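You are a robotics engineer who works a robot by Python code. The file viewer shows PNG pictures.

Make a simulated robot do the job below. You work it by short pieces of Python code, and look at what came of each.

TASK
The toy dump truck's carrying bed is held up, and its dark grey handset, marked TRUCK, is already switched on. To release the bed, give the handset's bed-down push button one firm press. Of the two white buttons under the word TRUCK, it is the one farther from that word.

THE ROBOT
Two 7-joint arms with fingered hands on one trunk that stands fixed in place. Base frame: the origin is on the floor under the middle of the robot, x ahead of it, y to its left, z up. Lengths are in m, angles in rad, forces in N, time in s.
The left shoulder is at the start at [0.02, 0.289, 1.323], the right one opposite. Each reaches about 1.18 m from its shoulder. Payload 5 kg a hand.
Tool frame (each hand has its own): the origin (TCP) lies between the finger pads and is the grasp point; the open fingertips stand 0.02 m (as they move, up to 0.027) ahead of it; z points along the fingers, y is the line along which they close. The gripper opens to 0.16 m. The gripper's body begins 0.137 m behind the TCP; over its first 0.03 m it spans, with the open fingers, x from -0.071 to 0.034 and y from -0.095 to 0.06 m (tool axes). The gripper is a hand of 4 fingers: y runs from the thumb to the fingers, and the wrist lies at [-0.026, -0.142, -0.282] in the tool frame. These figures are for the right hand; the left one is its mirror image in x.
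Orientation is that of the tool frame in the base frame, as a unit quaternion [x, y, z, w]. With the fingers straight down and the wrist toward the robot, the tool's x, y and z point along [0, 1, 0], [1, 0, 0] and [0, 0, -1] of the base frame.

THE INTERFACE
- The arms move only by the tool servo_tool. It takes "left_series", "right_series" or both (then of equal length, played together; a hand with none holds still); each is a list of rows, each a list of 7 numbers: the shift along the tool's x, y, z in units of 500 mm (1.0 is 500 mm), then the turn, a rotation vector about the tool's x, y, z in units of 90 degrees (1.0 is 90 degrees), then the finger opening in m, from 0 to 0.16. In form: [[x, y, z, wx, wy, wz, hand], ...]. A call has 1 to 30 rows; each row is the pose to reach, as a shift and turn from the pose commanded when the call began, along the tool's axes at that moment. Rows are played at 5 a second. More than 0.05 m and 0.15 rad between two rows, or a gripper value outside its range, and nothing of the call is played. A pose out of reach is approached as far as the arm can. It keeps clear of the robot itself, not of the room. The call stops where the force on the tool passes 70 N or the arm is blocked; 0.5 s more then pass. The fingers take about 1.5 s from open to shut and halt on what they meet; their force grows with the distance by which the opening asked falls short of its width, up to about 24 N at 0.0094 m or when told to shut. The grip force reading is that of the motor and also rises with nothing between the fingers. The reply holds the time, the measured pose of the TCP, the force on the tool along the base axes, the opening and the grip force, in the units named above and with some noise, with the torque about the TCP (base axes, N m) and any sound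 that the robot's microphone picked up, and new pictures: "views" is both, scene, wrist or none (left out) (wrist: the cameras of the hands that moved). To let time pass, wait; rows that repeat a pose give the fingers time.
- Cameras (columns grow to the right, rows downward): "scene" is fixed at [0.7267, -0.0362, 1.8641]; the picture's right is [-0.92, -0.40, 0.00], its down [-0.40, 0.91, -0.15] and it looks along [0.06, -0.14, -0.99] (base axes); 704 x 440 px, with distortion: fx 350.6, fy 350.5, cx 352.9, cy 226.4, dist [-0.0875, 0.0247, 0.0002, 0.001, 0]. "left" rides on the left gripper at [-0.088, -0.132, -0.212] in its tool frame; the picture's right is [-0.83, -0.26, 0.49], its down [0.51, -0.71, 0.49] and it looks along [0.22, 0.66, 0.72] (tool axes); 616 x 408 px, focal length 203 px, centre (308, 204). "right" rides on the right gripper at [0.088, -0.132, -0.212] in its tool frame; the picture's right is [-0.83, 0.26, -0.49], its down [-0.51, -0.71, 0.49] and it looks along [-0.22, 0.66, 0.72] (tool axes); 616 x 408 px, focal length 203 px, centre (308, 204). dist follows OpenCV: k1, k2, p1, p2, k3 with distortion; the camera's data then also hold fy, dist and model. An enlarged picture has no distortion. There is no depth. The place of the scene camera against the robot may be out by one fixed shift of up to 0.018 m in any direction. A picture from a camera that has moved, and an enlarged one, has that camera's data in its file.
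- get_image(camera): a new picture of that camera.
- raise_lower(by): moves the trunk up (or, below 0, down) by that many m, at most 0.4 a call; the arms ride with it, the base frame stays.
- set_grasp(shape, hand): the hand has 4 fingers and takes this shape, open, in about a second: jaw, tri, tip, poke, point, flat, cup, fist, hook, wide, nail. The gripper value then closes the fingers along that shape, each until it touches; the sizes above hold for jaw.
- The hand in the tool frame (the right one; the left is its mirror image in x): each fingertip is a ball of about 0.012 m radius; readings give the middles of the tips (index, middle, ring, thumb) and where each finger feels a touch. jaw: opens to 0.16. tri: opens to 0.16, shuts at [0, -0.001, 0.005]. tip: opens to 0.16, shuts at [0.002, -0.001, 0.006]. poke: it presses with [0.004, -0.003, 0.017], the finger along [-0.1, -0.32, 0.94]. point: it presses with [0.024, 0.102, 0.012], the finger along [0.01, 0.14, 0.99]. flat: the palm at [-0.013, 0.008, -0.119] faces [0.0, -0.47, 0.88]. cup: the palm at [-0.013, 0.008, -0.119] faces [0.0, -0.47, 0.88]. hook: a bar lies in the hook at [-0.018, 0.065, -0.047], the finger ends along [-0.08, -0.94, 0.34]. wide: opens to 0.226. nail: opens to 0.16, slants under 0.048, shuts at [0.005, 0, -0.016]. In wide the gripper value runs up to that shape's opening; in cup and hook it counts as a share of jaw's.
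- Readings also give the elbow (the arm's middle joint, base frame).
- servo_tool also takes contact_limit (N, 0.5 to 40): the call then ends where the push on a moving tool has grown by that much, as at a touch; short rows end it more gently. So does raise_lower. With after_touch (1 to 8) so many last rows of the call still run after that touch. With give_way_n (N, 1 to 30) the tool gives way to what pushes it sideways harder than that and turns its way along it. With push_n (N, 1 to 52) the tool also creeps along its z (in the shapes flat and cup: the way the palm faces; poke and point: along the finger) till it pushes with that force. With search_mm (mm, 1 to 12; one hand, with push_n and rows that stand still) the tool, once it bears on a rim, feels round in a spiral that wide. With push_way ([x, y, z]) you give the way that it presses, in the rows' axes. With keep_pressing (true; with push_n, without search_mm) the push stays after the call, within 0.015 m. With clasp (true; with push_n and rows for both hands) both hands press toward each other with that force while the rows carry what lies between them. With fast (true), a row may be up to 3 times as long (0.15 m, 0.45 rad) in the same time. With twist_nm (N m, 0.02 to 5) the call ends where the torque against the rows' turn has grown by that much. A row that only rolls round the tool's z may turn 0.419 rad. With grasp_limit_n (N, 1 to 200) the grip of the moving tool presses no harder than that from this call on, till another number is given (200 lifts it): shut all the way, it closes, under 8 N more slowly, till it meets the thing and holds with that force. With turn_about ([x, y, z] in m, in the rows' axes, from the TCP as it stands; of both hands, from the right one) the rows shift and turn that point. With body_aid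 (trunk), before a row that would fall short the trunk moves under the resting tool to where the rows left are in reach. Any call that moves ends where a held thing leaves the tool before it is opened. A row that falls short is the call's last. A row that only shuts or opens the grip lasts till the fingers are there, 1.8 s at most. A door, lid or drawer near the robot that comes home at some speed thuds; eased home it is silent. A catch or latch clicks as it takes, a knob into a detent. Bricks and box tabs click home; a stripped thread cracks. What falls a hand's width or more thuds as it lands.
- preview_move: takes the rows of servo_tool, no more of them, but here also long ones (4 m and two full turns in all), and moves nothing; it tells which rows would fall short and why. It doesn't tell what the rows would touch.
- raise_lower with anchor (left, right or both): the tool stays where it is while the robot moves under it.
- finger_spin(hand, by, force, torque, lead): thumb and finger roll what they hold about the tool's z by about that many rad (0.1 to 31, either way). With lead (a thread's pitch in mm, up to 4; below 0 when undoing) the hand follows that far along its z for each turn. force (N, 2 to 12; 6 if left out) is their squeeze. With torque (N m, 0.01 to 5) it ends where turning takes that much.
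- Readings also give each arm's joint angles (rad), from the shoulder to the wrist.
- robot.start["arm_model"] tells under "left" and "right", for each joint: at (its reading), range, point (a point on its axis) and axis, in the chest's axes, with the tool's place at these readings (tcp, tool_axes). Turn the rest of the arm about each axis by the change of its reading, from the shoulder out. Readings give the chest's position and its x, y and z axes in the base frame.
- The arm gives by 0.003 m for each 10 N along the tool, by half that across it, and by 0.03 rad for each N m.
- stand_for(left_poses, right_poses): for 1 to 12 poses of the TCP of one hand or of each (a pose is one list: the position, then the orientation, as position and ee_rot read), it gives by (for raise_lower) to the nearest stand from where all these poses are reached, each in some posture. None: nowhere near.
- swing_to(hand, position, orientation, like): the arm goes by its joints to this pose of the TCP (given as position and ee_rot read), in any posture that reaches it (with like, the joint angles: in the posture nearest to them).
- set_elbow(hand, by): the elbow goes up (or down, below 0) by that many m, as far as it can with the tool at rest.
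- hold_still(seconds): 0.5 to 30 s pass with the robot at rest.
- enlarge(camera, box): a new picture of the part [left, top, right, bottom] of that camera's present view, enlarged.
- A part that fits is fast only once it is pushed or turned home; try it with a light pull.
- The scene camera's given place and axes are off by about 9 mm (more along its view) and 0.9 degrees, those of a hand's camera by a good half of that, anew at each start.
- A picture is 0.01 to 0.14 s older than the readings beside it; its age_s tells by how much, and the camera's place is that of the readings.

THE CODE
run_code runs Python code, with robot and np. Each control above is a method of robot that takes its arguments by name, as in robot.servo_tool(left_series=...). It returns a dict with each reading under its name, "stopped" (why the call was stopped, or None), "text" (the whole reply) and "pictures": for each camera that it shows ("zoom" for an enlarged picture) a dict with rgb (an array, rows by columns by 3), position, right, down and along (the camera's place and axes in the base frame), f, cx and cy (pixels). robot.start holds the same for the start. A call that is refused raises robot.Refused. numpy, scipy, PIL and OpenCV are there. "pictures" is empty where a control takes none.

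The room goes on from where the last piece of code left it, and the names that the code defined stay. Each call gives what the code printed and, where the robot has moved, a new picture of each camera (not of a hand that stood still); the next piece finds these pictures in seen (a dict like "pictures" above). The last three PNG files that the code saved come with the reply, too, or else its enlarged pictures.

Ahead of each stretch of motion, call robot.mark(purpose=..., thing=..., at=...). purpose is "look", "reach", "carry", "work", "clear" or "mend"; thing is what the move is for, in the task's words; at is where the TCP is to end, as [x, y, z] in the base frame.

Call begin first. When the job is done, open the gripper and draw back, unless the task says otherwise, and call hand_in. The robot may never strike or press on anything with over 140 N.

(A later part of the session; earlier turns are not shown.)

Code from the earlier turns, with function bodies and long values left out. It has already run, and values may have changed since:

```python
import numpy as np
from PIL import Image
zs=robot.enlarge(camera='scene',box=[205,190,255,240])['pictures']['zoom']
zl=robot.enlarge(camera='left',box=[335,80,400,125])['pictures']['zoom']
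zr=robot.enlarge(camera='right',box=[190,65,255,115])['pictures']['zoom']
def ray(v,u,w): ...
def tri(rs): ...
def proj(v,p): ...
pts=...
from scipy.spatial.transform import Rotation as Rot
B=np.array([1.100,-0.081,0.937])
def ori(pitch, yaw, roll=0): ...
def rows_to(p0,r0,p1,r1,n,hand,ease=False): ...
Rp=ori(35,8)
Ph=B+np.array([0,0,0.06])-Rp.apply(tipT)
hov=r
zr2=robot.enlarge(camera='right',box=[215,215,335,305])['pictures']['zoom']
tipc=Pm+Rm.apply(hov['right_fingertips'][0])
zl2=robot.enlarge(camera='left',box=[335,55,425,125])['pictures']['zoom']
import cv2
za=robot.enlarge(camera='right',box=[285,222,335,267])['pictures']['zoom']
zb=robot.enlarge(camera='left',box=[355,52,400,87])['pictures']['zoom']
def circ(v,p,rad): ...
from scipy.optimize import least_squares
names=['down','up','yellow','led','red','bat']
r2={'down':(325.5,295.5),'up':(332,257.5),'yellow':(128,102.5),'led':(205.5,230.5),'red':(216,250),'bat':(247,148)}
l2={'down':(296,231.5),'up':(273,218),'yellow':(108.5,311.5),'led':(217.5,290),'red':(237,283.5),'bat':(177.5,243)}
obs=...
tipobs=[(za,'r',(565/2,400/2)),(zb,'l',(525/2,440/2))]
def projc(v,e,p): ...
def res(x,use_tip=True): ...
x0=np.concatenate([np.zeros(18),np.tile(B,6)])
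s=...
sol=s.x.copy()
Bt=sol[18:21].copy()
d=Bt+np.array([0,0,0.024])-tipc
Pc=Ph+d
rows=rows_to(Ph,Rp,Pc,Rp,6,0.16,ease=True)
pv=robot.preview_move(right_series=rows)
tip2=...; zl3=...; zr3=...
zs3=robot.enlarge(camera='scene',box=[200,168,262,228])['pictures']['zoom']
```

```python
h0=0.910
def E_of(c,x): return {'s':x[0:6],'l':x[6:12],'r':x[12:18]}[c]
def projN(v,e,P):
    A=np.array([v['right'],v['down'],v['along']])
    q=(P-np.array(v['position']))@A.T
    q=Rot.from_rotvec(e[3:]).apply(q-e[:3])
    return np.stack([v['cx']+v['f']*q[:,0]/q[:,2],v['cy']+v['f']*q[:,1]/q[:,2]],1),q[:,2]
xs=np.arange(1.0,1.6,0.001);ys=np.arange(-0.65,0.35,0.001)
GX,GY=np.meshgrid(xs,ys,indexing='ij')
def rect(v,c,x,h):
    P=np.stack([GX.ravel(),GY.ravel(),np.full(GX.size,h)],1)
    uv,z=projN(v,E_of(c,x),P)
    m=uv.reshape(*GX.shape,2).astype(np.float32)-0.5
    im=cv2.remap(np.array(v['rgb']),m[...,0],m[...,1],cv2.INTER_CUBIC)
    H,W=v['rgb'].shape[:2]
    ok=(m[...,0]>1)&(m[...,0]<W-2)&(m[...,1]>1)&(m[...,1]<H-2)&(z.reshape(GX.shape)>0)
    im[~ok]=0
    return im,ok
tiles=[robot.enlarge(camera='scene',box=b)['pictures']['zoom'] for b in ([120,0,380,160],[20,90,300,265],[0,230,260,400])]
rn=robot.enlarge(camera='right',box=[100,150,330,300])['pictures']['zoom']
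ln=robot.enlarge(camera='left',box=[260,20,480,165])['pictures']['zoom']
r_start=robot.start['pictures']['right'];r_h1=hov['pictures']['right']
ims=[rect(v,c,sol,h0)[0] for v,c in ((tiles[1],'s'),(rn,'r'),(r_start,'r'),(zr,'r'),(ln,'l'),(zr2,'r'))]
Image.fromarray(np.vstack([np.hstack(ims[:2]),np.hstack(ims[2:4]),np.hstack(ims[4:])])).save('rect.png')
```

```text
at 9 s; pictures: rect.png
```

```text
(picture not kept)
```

```python
rn2=robot.enlarge(camera='right',box=[0,80,220,300])['pictures']['zoom']
rn3=robot.enlarge(camera='right',box=[280,270,500,408])['pictures']['zoom']
l_start=robot.start['pictures']['left']
def prep(im,ok,s1):
    g=cv2.cvtColor(im,cv2.COLOR_RGB2GRAY).astype(np.float32)
    hsv=cv2.cvtColor(cv2.GaussianBlur(im,(0,0),2),cv2.COLOR_RGB2HSV)
    good=ok&(hsv[...,1]<75)&(hsv[...,2]<200)&(hsv[...,2]>35)
    return cv2.GaussianBlur(g,(0,0),s1)-cv2.GaussianBlur(g,(0,0),s1*4),good
free=np.ones(GX.shape,bool)
free&=GX>1.03
free&=~((GX>1.065)&(GX<1.225)&(GY>-0.125)&(GY<0.275))
free&=~((GX>1.25)&(GX<1.52)&(GY>-0.02)&(GY<0.19))
def match(x,h):
    out=[]
    refs=[(t,rect(t,'s',x,h)) for t in tiles]
    for nm,v,c,s1,hw in (('r0',r_start,'r',2.5,30),('zr',zr,'r',1.0,14),('h1',r_h1,'r',2,24),('zr2',zr2,'r',1.0,14),('rn',rn,'r',1.2,15),('rn2',rn2,'r',1.2,18),('rn3',rn3,'r',1.2,18),('ln',ln,'l',1.2,16),('l0',l_start,'l',2.5,30),('zl2',zl2,'l',1.0,14)):
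        im,ok=rect(v,c,x,h);g,good=prep(im,ok,s1);good&=free
        n=0;seenp=set()
        for t,(rim,rok) in refs:
            rg,rgood=prep(rim,rok,s1)
            S=8
            for i in range(hw+S,GX.shape[0]-hw-S,hw):
                for j in range(hw+S,GX.shape[1]-hw-S,hw):
                    if (i,j) in seenp: continue
                    if good[i-hw:i+hw+1,j-hw:j+hw+1].mean()<0.98 or not rok[i-hw-S:i+hw+S+1,j-hw-S:j+hw+S+1].all(): continue
                    cc=cv2.matchTemplate(rg[i-hw-S:i+hw+S+1,j-hw-S:j+hw+S+1],g[i-hw:i+hw+1,j-hw:j+hw+1],cv2.TM_CCOEFF_NORMED)
                    a,b=np.unravel_index(cc.argmax(),cc.shape)
                    if cc[a,b]<0.6 or a in(0,2*S) or b in (0,2*S): continue
                    da=(cc[a-1,b]-cc[a+1,b])/(2*(cc[a-1,b]-2*cc[a,b]+cc[a+1,b]));db=(cc[a,b-1]-cc[a,b+1])/(2*(cc[a,b-1]-2*cc[a,b]+cc[a,b+1]))
                    Pv=np.array([[xs[i],ys[j],h]]);Ps=Pv+np.array([a-S+da,b-S+db,0])*0.001
                    out.append((nm,v,c,projN(v,E_of(c,x),Pv)[0][0],t,projN(t,x[:6],Ps)[0][0],(Ps-Pv)[0,:2]));n+=1;seenp.add((i,j))
        dd=np.array([o[-1] for o in out if o[0]==nm])
        print(nm,n,np.round(dd.mean(0)*1000,1) if n else None,np.round(dd.std(0)*1000,1) if n else None)
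    return out
M=match(sol,h0)
def back(v,e,uv,h):
    A=np.array([v['right'],v['down'],v['along']])
    d=np.stack([(uv[:,0]-v['cx'])/v['f'],(uv[:,1]-v['cy'])/v['f'],np.ones(len(uv))],1)
    d=Rot.from_rotvec(e[3:]).inv().apply(d)@A
    o=np.array(v['position'])+e[:3]@A
    return o+d*((h-o[2])/d[:,2])[:,None]
shots={'r0':0,'zr':0,'h1':1,'zr2':1,'rn':2,'rn2':2,'rn3':2,'ln':3,'l0':4,'zl2':5}
r3={'down':(286,270),'up':(290,223),'led':(108.5,171),'red':(130,196)}
l3={'down':(286,289)}
obs2=[(v,c,k,uv,{id(zs):None,id(zl):4,id(zr):0,id(zr2):1,id(zl2):5}[id(v)]) for v,c,k,uv in obs]+[(zr3,'r',k,uv,2) for k,uv in r3.items()]+[(zl3,'l',k,uv,3) for k,uv in l3.items()]
tipobs2=[(za,'r',(565/2,400/2),1,tipc),(zb,'l',(525/2,440/2),5,tipc),(zl3,'l',(262,200),3,tip2)]
def groups(M):
    G={}
    for nm,v,c,uv,t,us,_ in M: G.setdefault((nm,id(t)),[nm,v,c,t,[],[]]); G[(nm,id(t))][4].append(uv);G[(nm,id(t))][5].append(us)
    return [(nm,v,c,t,np.array(a),np.array(b)) for nm,v,c,t,a,b in G.values()]
def res2(x,G,ut=True):
    P=x[18:36].reshape(-1,3);h=x[36];D=x[37:].reshape(6,6)
    EE=lambda c,sh:E_of(c,x)+(D[sh] if sh is not None else 0)
    out=[x[:3]/0.009,x[3:6]/0.010,x[6:9]/0.003,x[9:12]/0.006,x[12:15]/0.003,x[15:18]/0.006,(D[:,:3]/0.0004).ravel(),(D[:,3:]/0.001).ravel()]
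    for v,c,k,uv,sh in obs2:
        q,z=projc(v,EE(c,sh),P[names.index(k)])
        out.append((q-uv)*z/v['f']/(0.0006 if k in('down','up','yellow') else 0.0015))
    if ut:
      for v,c,uv,sh,tp in tipobs2:
        q,z=projc(v,EE(c,sh),tp);out.append((q-uv)*z/v['f']/0.0012)
    for nm,v,c,t,a,b in G:
        out.append(((back(v,EE(c,shots[nm]),a,h)-back(t,x[:6],b,h))[:,:2]/(0.0015 if nm in('r0','l0','h1') else 0.0008)).ravel())
    return np.concatenate(out)
G=groups(M)
for ut in (False,True):
    s=least_squares(res2,np.concatenate([sol,[h0],np.zeros(36)]),args=(G,ut),loss='soft_l1',x_scale=0.001)
    C=np.linalg.inv(s.jac.T@s.jac)
    print(ut,s.cost,len(s.fun),np.round(s.x[:18].reshape(3,6),4),'h',s.x[36]);print(np.round(s.x[18:36].reshape(-1,3),4));print(np.round(np.sqrt(np.diag(C))[18:21],4))
sol2=s.x.copy();print(np.round(sol2[37:].reshape(6,6),4))
```

```text
r0 157 [ 1.8 -0.3] [1.8 0.8]
zr 30 [-0.2  0.1] [1.2 0.4]
h1 95 [ 1.1 -1. ] [2.2 2.9]
zr2 84 [1.8 1.5] [1.9 0.3]
rn 88 [0.1 1.9] [1.4 0.5]
rn2 40 [-4.4  1.3] [2.3 0.6]
rn3 105 [ 0.1 -2.8] [1.6 1.2]
ln 249 [-0.4  1.7] [1.9 0.7]
l0 143 [ 3.4 -0. ] [2. 1.]
zl2 146 [-0.7  1.3] [1.2 0.2]
False 69.61281282185757 2398 [[-0.0225 -0.0051 -0.002  -0.006  -0.0088 -0.0045]
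 [-0.0031 -0.002   0.002  -0.0024  0.0007  0.0027]
 [ 0.0012 -0.0001 -0.0059  0.0001 -0.0005 -0.0016]] h 0.9146443355335263
[[ 1.1106 -0.0807  0.9367]
 [ 1.1315 -0.0791  0.9368]
 [ 1.1465  0.0098  0.9374]
 [ 1.1111 -0.0367  0.9339]
 [ 1.0981 -0.0427  0.9393]
 [ 1.1423 -0.0341  0.9494]]
[0.0019 0.0028 0.0026]
True 71.45371318134166 2404 [[-0.022  -0.003  -0.0012 -0.0064 -0.0088 -0.0058]
 [-0.0032  0.0011  0.0034 -0.003   0.0002  0.002 ]
 [-0.0015  0.0018 -0.0059  0.0007 -0.0015 -0.0019]] h 0.9111760213214908
[[ 1.1106 -0.0798  0.9333]
 [ 1.1315 -0.0783  0.9334]
 [ 1.1467  0.0108  0.934 ]
 [ 1.1112 -0.0357  0.9306]
 [ 1.0981 -0.0417  0.9359]
 [ 1.1424 -0.0331  0.946 ]]
[0.0019 0.0009 0.0014]
[[ 0.0001  0.      0.0002  0.0006 -0.0008 -0.002 ]
 [-0.0002  0.      0.0002 -0.0014  0.0001  0.0004]
 [-0.     -0.     -0.0006  0.0004  0.0005  0.0005]
 [ 0.      0.0002 -0.      0.0003 -0.0004  0.0001]
 [-0.0001 -0.0004  0.     -0.001   0.001   0.0002]
 [ 0.      0.0001  0.      0.0003 -0.0003 -0.0003]]
at 9 s; pictures: 043_zoom.png, 044_zoom.png
```

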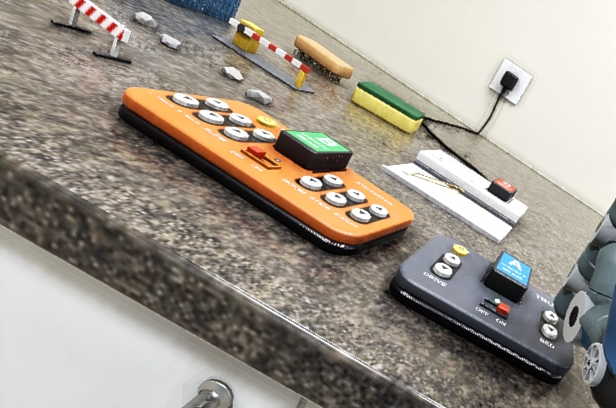

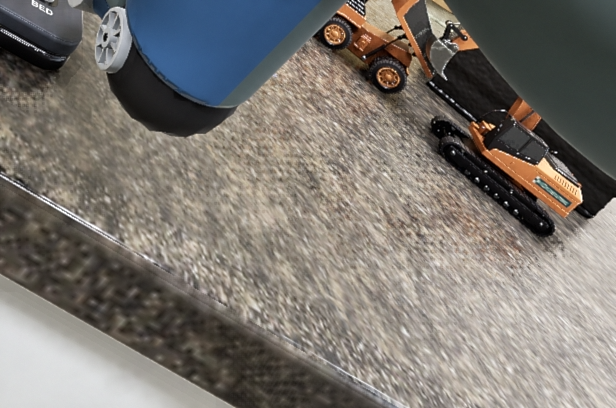

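```python
lat=np.array([0.001,-0.0004,0])
depths=[0.003,0.006]+[0.006+0.0012*i for i in range(1,15)]
rows=[[*map(float,Rp.inv().apply(lat*min(1,(i+1)/2)+np.array([0,0,-dz]))/0.5),0,0,0,0.16] for i,dz in enumerate(depths)]
pv=robot.preview_move(right_series=rows);print(pv['text'])
robot.mark(purpose='work',thing="the TRUCK handset's bed-down push button",at=[float(x) for x in Pc+lat+[0,0,-0.015]])
pr=robot.servo_tool(right_series=rows,contact_limit=7,views='none')
print(pr['text'])
tip3=np.array(pr['right_position'])+Rot.from_quat(pr['right_ee_rot']).apply(pr['right_fingertips'][0]);print(tip3)
zr5=robot.enlarge(camera='right',box=[275,222,325,267])['pictures']['zoom']
zl5=robot.enlarge(camera='left',box=[355,72,405,107])['pictures']['zoom']
zt1=robot.enlarge(camera='scene',box=[180,40,250,100])['pictures']['zoom']
```

```text
every row is in reach
right fingertips at the last pose, as now bent (base frame): [[1.11, -0.08, 0.936], [1.063, -0.108, 0.997], [1.055, -0.138, 1.005], [1.064, -0.08, 0.989]]
clock: 12.7
left_position: [0.6791, 0.2045, 1.0894]
left_ee_rot: [0.707, 0.708, 0.0, -0.001]
left_contact_force: [-0.4, -0.2, -0.1]
left_ft_torque: [-0.02, -0.01, 0.02]
left_finger_gap: 0.1596
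left_finger_force: 0.0
left_shape: jaw
left_fingertips: [[-0.0111, 0.0912, 0.0048], [0.0192, 0.0922, 0.0062], [0.0479, 0.0926, 0.0], [0.0001, -0.0922, 0.0027]]
left_joint angles: [2.644, -0.112, 0.059, 2.037, 0.208, 0.047, -0.08]
left_elbow: [0.2621, 0.2374, 1.6971]
right_position: [1.1091, -0.0853, 0.9434]
right_ee_rot: [0.625, 0.72, 0.226, 0.199]
right_contact_force: [-0.9, 0.2, 2.0]
right_ft_torque: [0.0, 0.0, 0.01]
right_finger_gap: 0.0001
right_finger_force: 0.1
right_shape: poke
right_fingertips: [[0.0049, 0.0009, 0.0058], [-0.016, -0.0048, -0.0749], [-0.0445, -0.0107, -0.0874], [0.0108, -0.0061, -0.0637]]
right_touch: [[0.0056, -0.0051, 0.0131], -, -, -]
right_joint angles: [1.56, -0.197, -0.105, 0.532, 0.103, 0.236, 0.01]
right_elbow: [0.4569, -0.2043, 1.2855]
right joints allow a turn about the tool's z of: [0.0, 0.0]
trunk travel left (down, up): [-0.325, 0.365]
chest position: [0.0111, -0.0003, 1.3224]
chest axes: [[1.0, 0.0, -0.0089], [0.0, 1.0, -0.0005], [0.0089, 0.0005, 1.0]]
heard: click
stopped in row 16 (right hand): the force on the tool changed by as much as was asked; the commanded pose now lies on the row's line, as far along as the tool got
[ 1.11244827 -0.07989817  0.93914919]
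at 13 s; pictures: scene, right, 047_zoom.png, 048_zoom.png, 049_zoom.png
```

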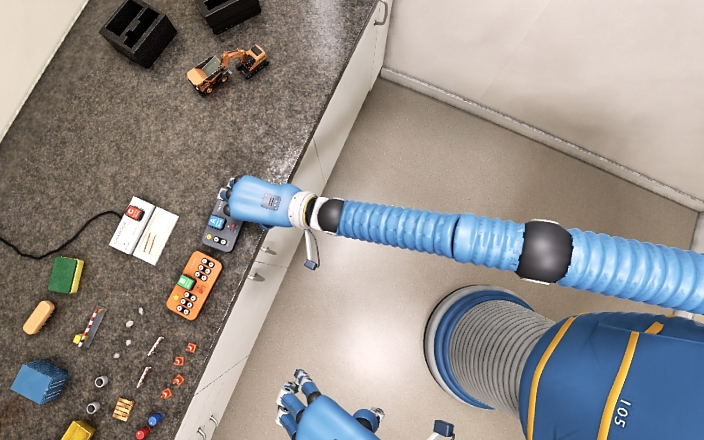

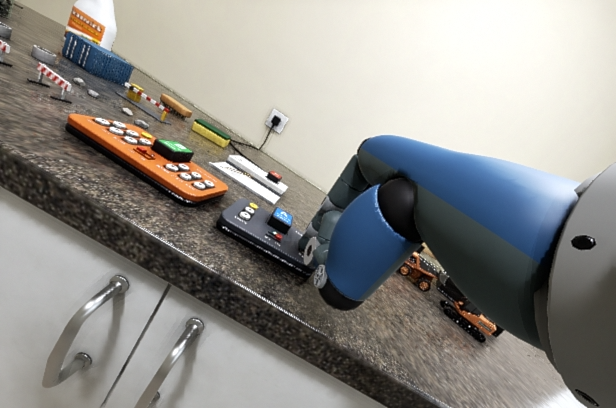

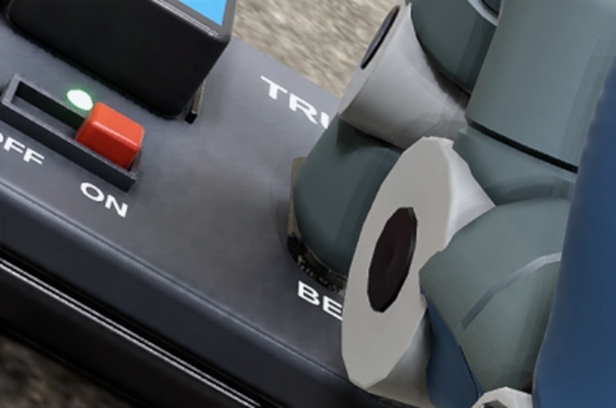

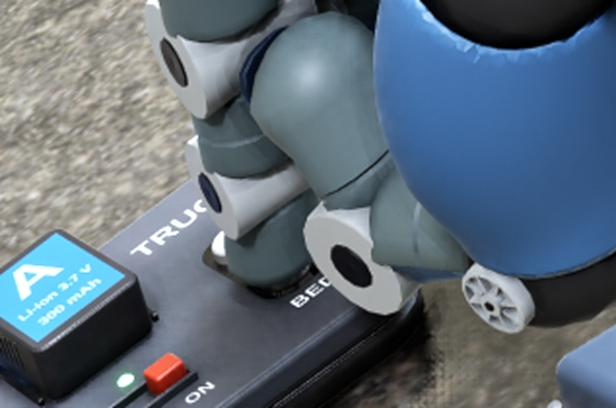

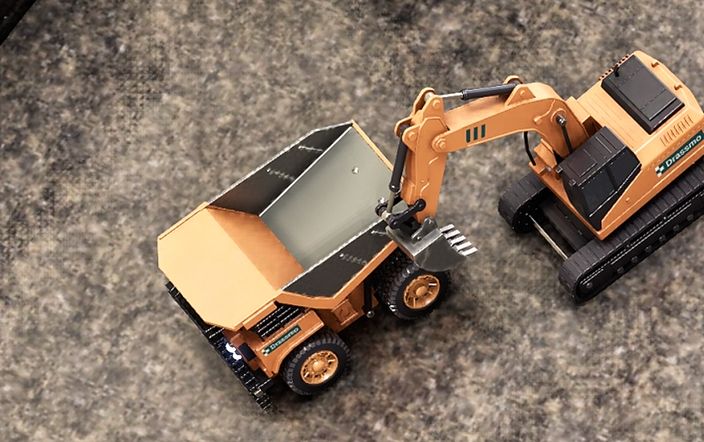

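```python
Pn=np.array(pr['right_position'])
way=np.array([[0,0,0.006],[0,0,0.02],[-0.008,-0.002,0.042],[-0.028,-0.007,0.066],[-0.057,-0.015,0.088],[-0.088,-0.023,0.105],[-0.112,-0.029,0.116],[-0.125,-0.032,0.12]])
rows=[[*map(float,Rp.inv().apply(w)/0.5),0,0,0,0.16] for w in way]
robot.mark(purpose='clear',thing="the TRUCK handset's bed-down push button",at=[float(x) for x in Pn+way[-1]])
cl=robot.servo_tool(right_series=rows,views='none')
print(cl['text'])
e1=robot.enlarge(camera='scene',box=[185,186,265,266])
e2=robot.enlarge(camera='scene',box=[180,40,250,100])
e3=robot.enlarge(camera='left',box=[400,0,470,40])
```

```text
clock: 15.2
left_position: [0.6788, 0.2042, 1.0898]
left_ee_rot: [0.707, 0.708, 0.0, -0.001]
left_contact_force: [0.1, -0.7, -0.5]
left_ft_torque: [-0.01, -0.01, 0.01]
left_finger_gap: 0.1596
left_finger_force: 0.0
left_shape: jaw
left_fingertips: [[-0.0111, 0.0912, 0.0048], [0.0192, 0.0922, 0.0062], [0.0479, 0.0926, 0.0], [0.0001, -0.0922, 0.0027]]
left_joint angles: [2.644, -0.112, 0.059, 2.035, 0.208, 0.047, -0.08]
left_elbow: [0.2621, 0.2374, 1.6971]
right_position: [0.9809, -0.1179, 1.0652]
right_ee_rot: [0.625, 0.72, 0.226, 0.199]
right_contact_force: [-0.1, 0.0, 0.0]
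right_ft_torque: [-0.01, -0.01, 0.02]
right_finger_gap: 0.0001
right_finger_force: 0.0
right_shape: poke
right_fingertips: [[0.0049, 0.0009, 0.0058], [-0.016, -0.0048, -0.0749], [-0.0445, -0.0107, -0.0874], [0.0108, -0.0061, -0.0637]]
right_joint angles: [2.115, -0.185, 0.017, 1.435, 0.005, 0.593, 0.075]
right_elbow: [0.4141, -0.2055, 1.5185]
right joints allow a turn about the tool's z of: [1.92, -1.745]
trunk travel left (down, up): [-0.325, 0.365]
chest position: [0.0111, 0.0004, 1.3223]
chest axes: [[1.0, -0.0001, -0.0084], [0.0001, 1.0, -0.0004], [0.0084, 0.0004, 1.0]]
at 15 s; pictures: scene, right, 052_zoom.png, 053_zoom.png, 054_zoom.png
```

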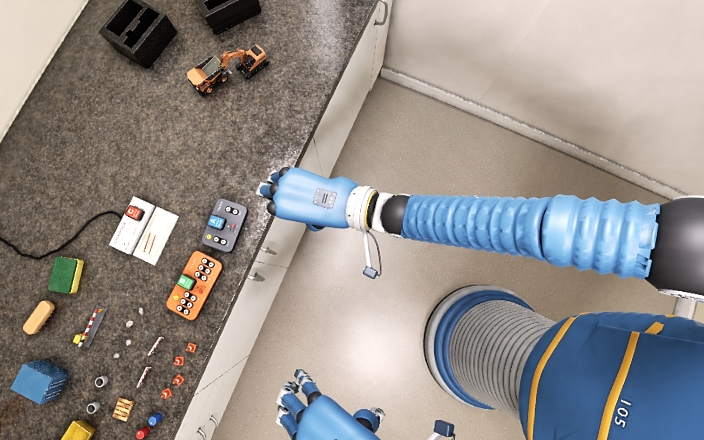

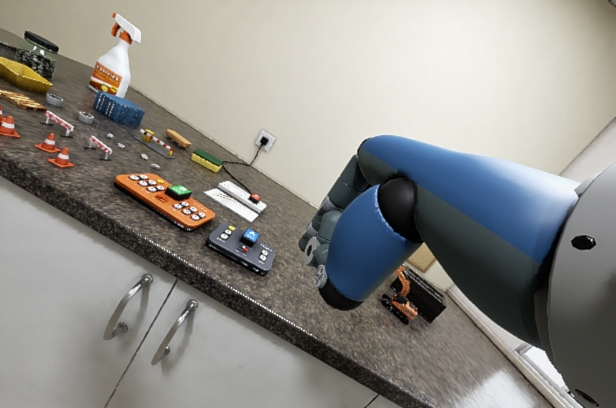

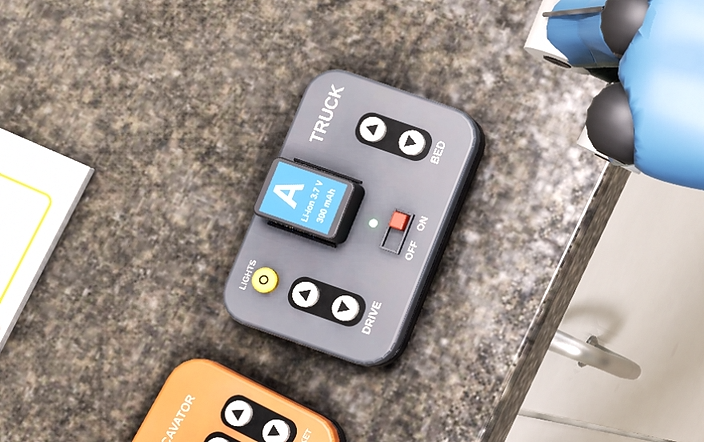

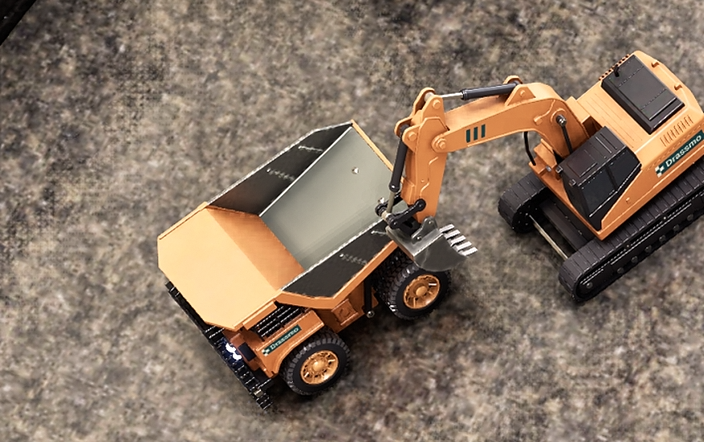

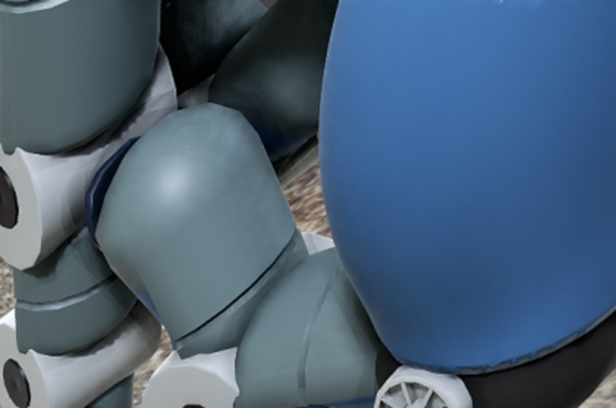

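```python
robot.mark(purpose='clear',thing="the TRUCK handset",at=[float(x) for x in cl['right_position']])
o=robot.set_grasp(shape='jaw',hand='right')
print(o['right_finger_gap'],o['right_contact_force'],o['stopped'])
e2=robot.enlarge(camera='scene',box=[180,40,250,100])
```

```text
0.1511 [0.5, 0.3, 0.3] None
at 16 s; pictures: scene, right, 057_zoom.png
```

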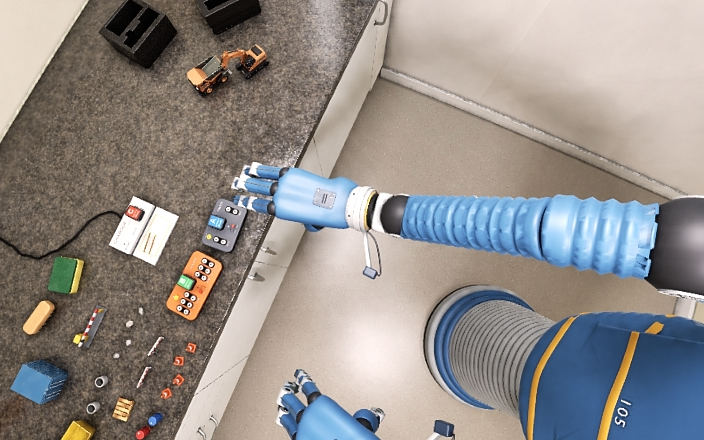

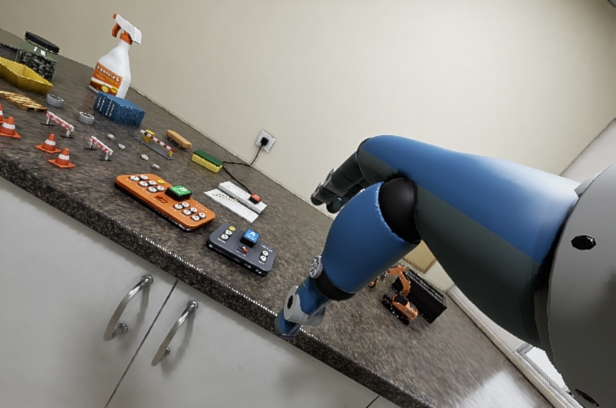

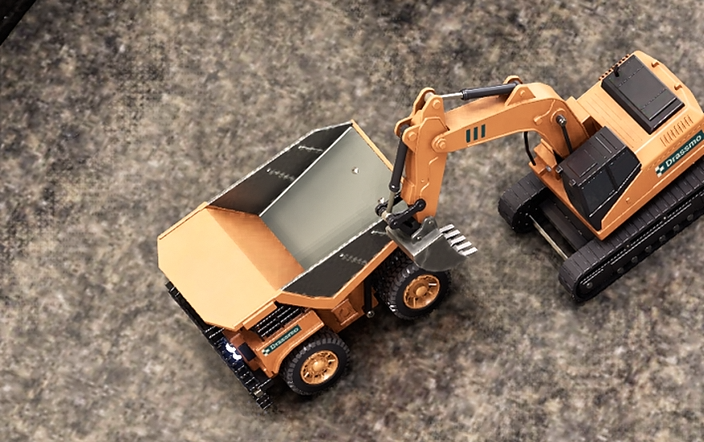

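Request:
hand_in()

```text
Handed in.
```

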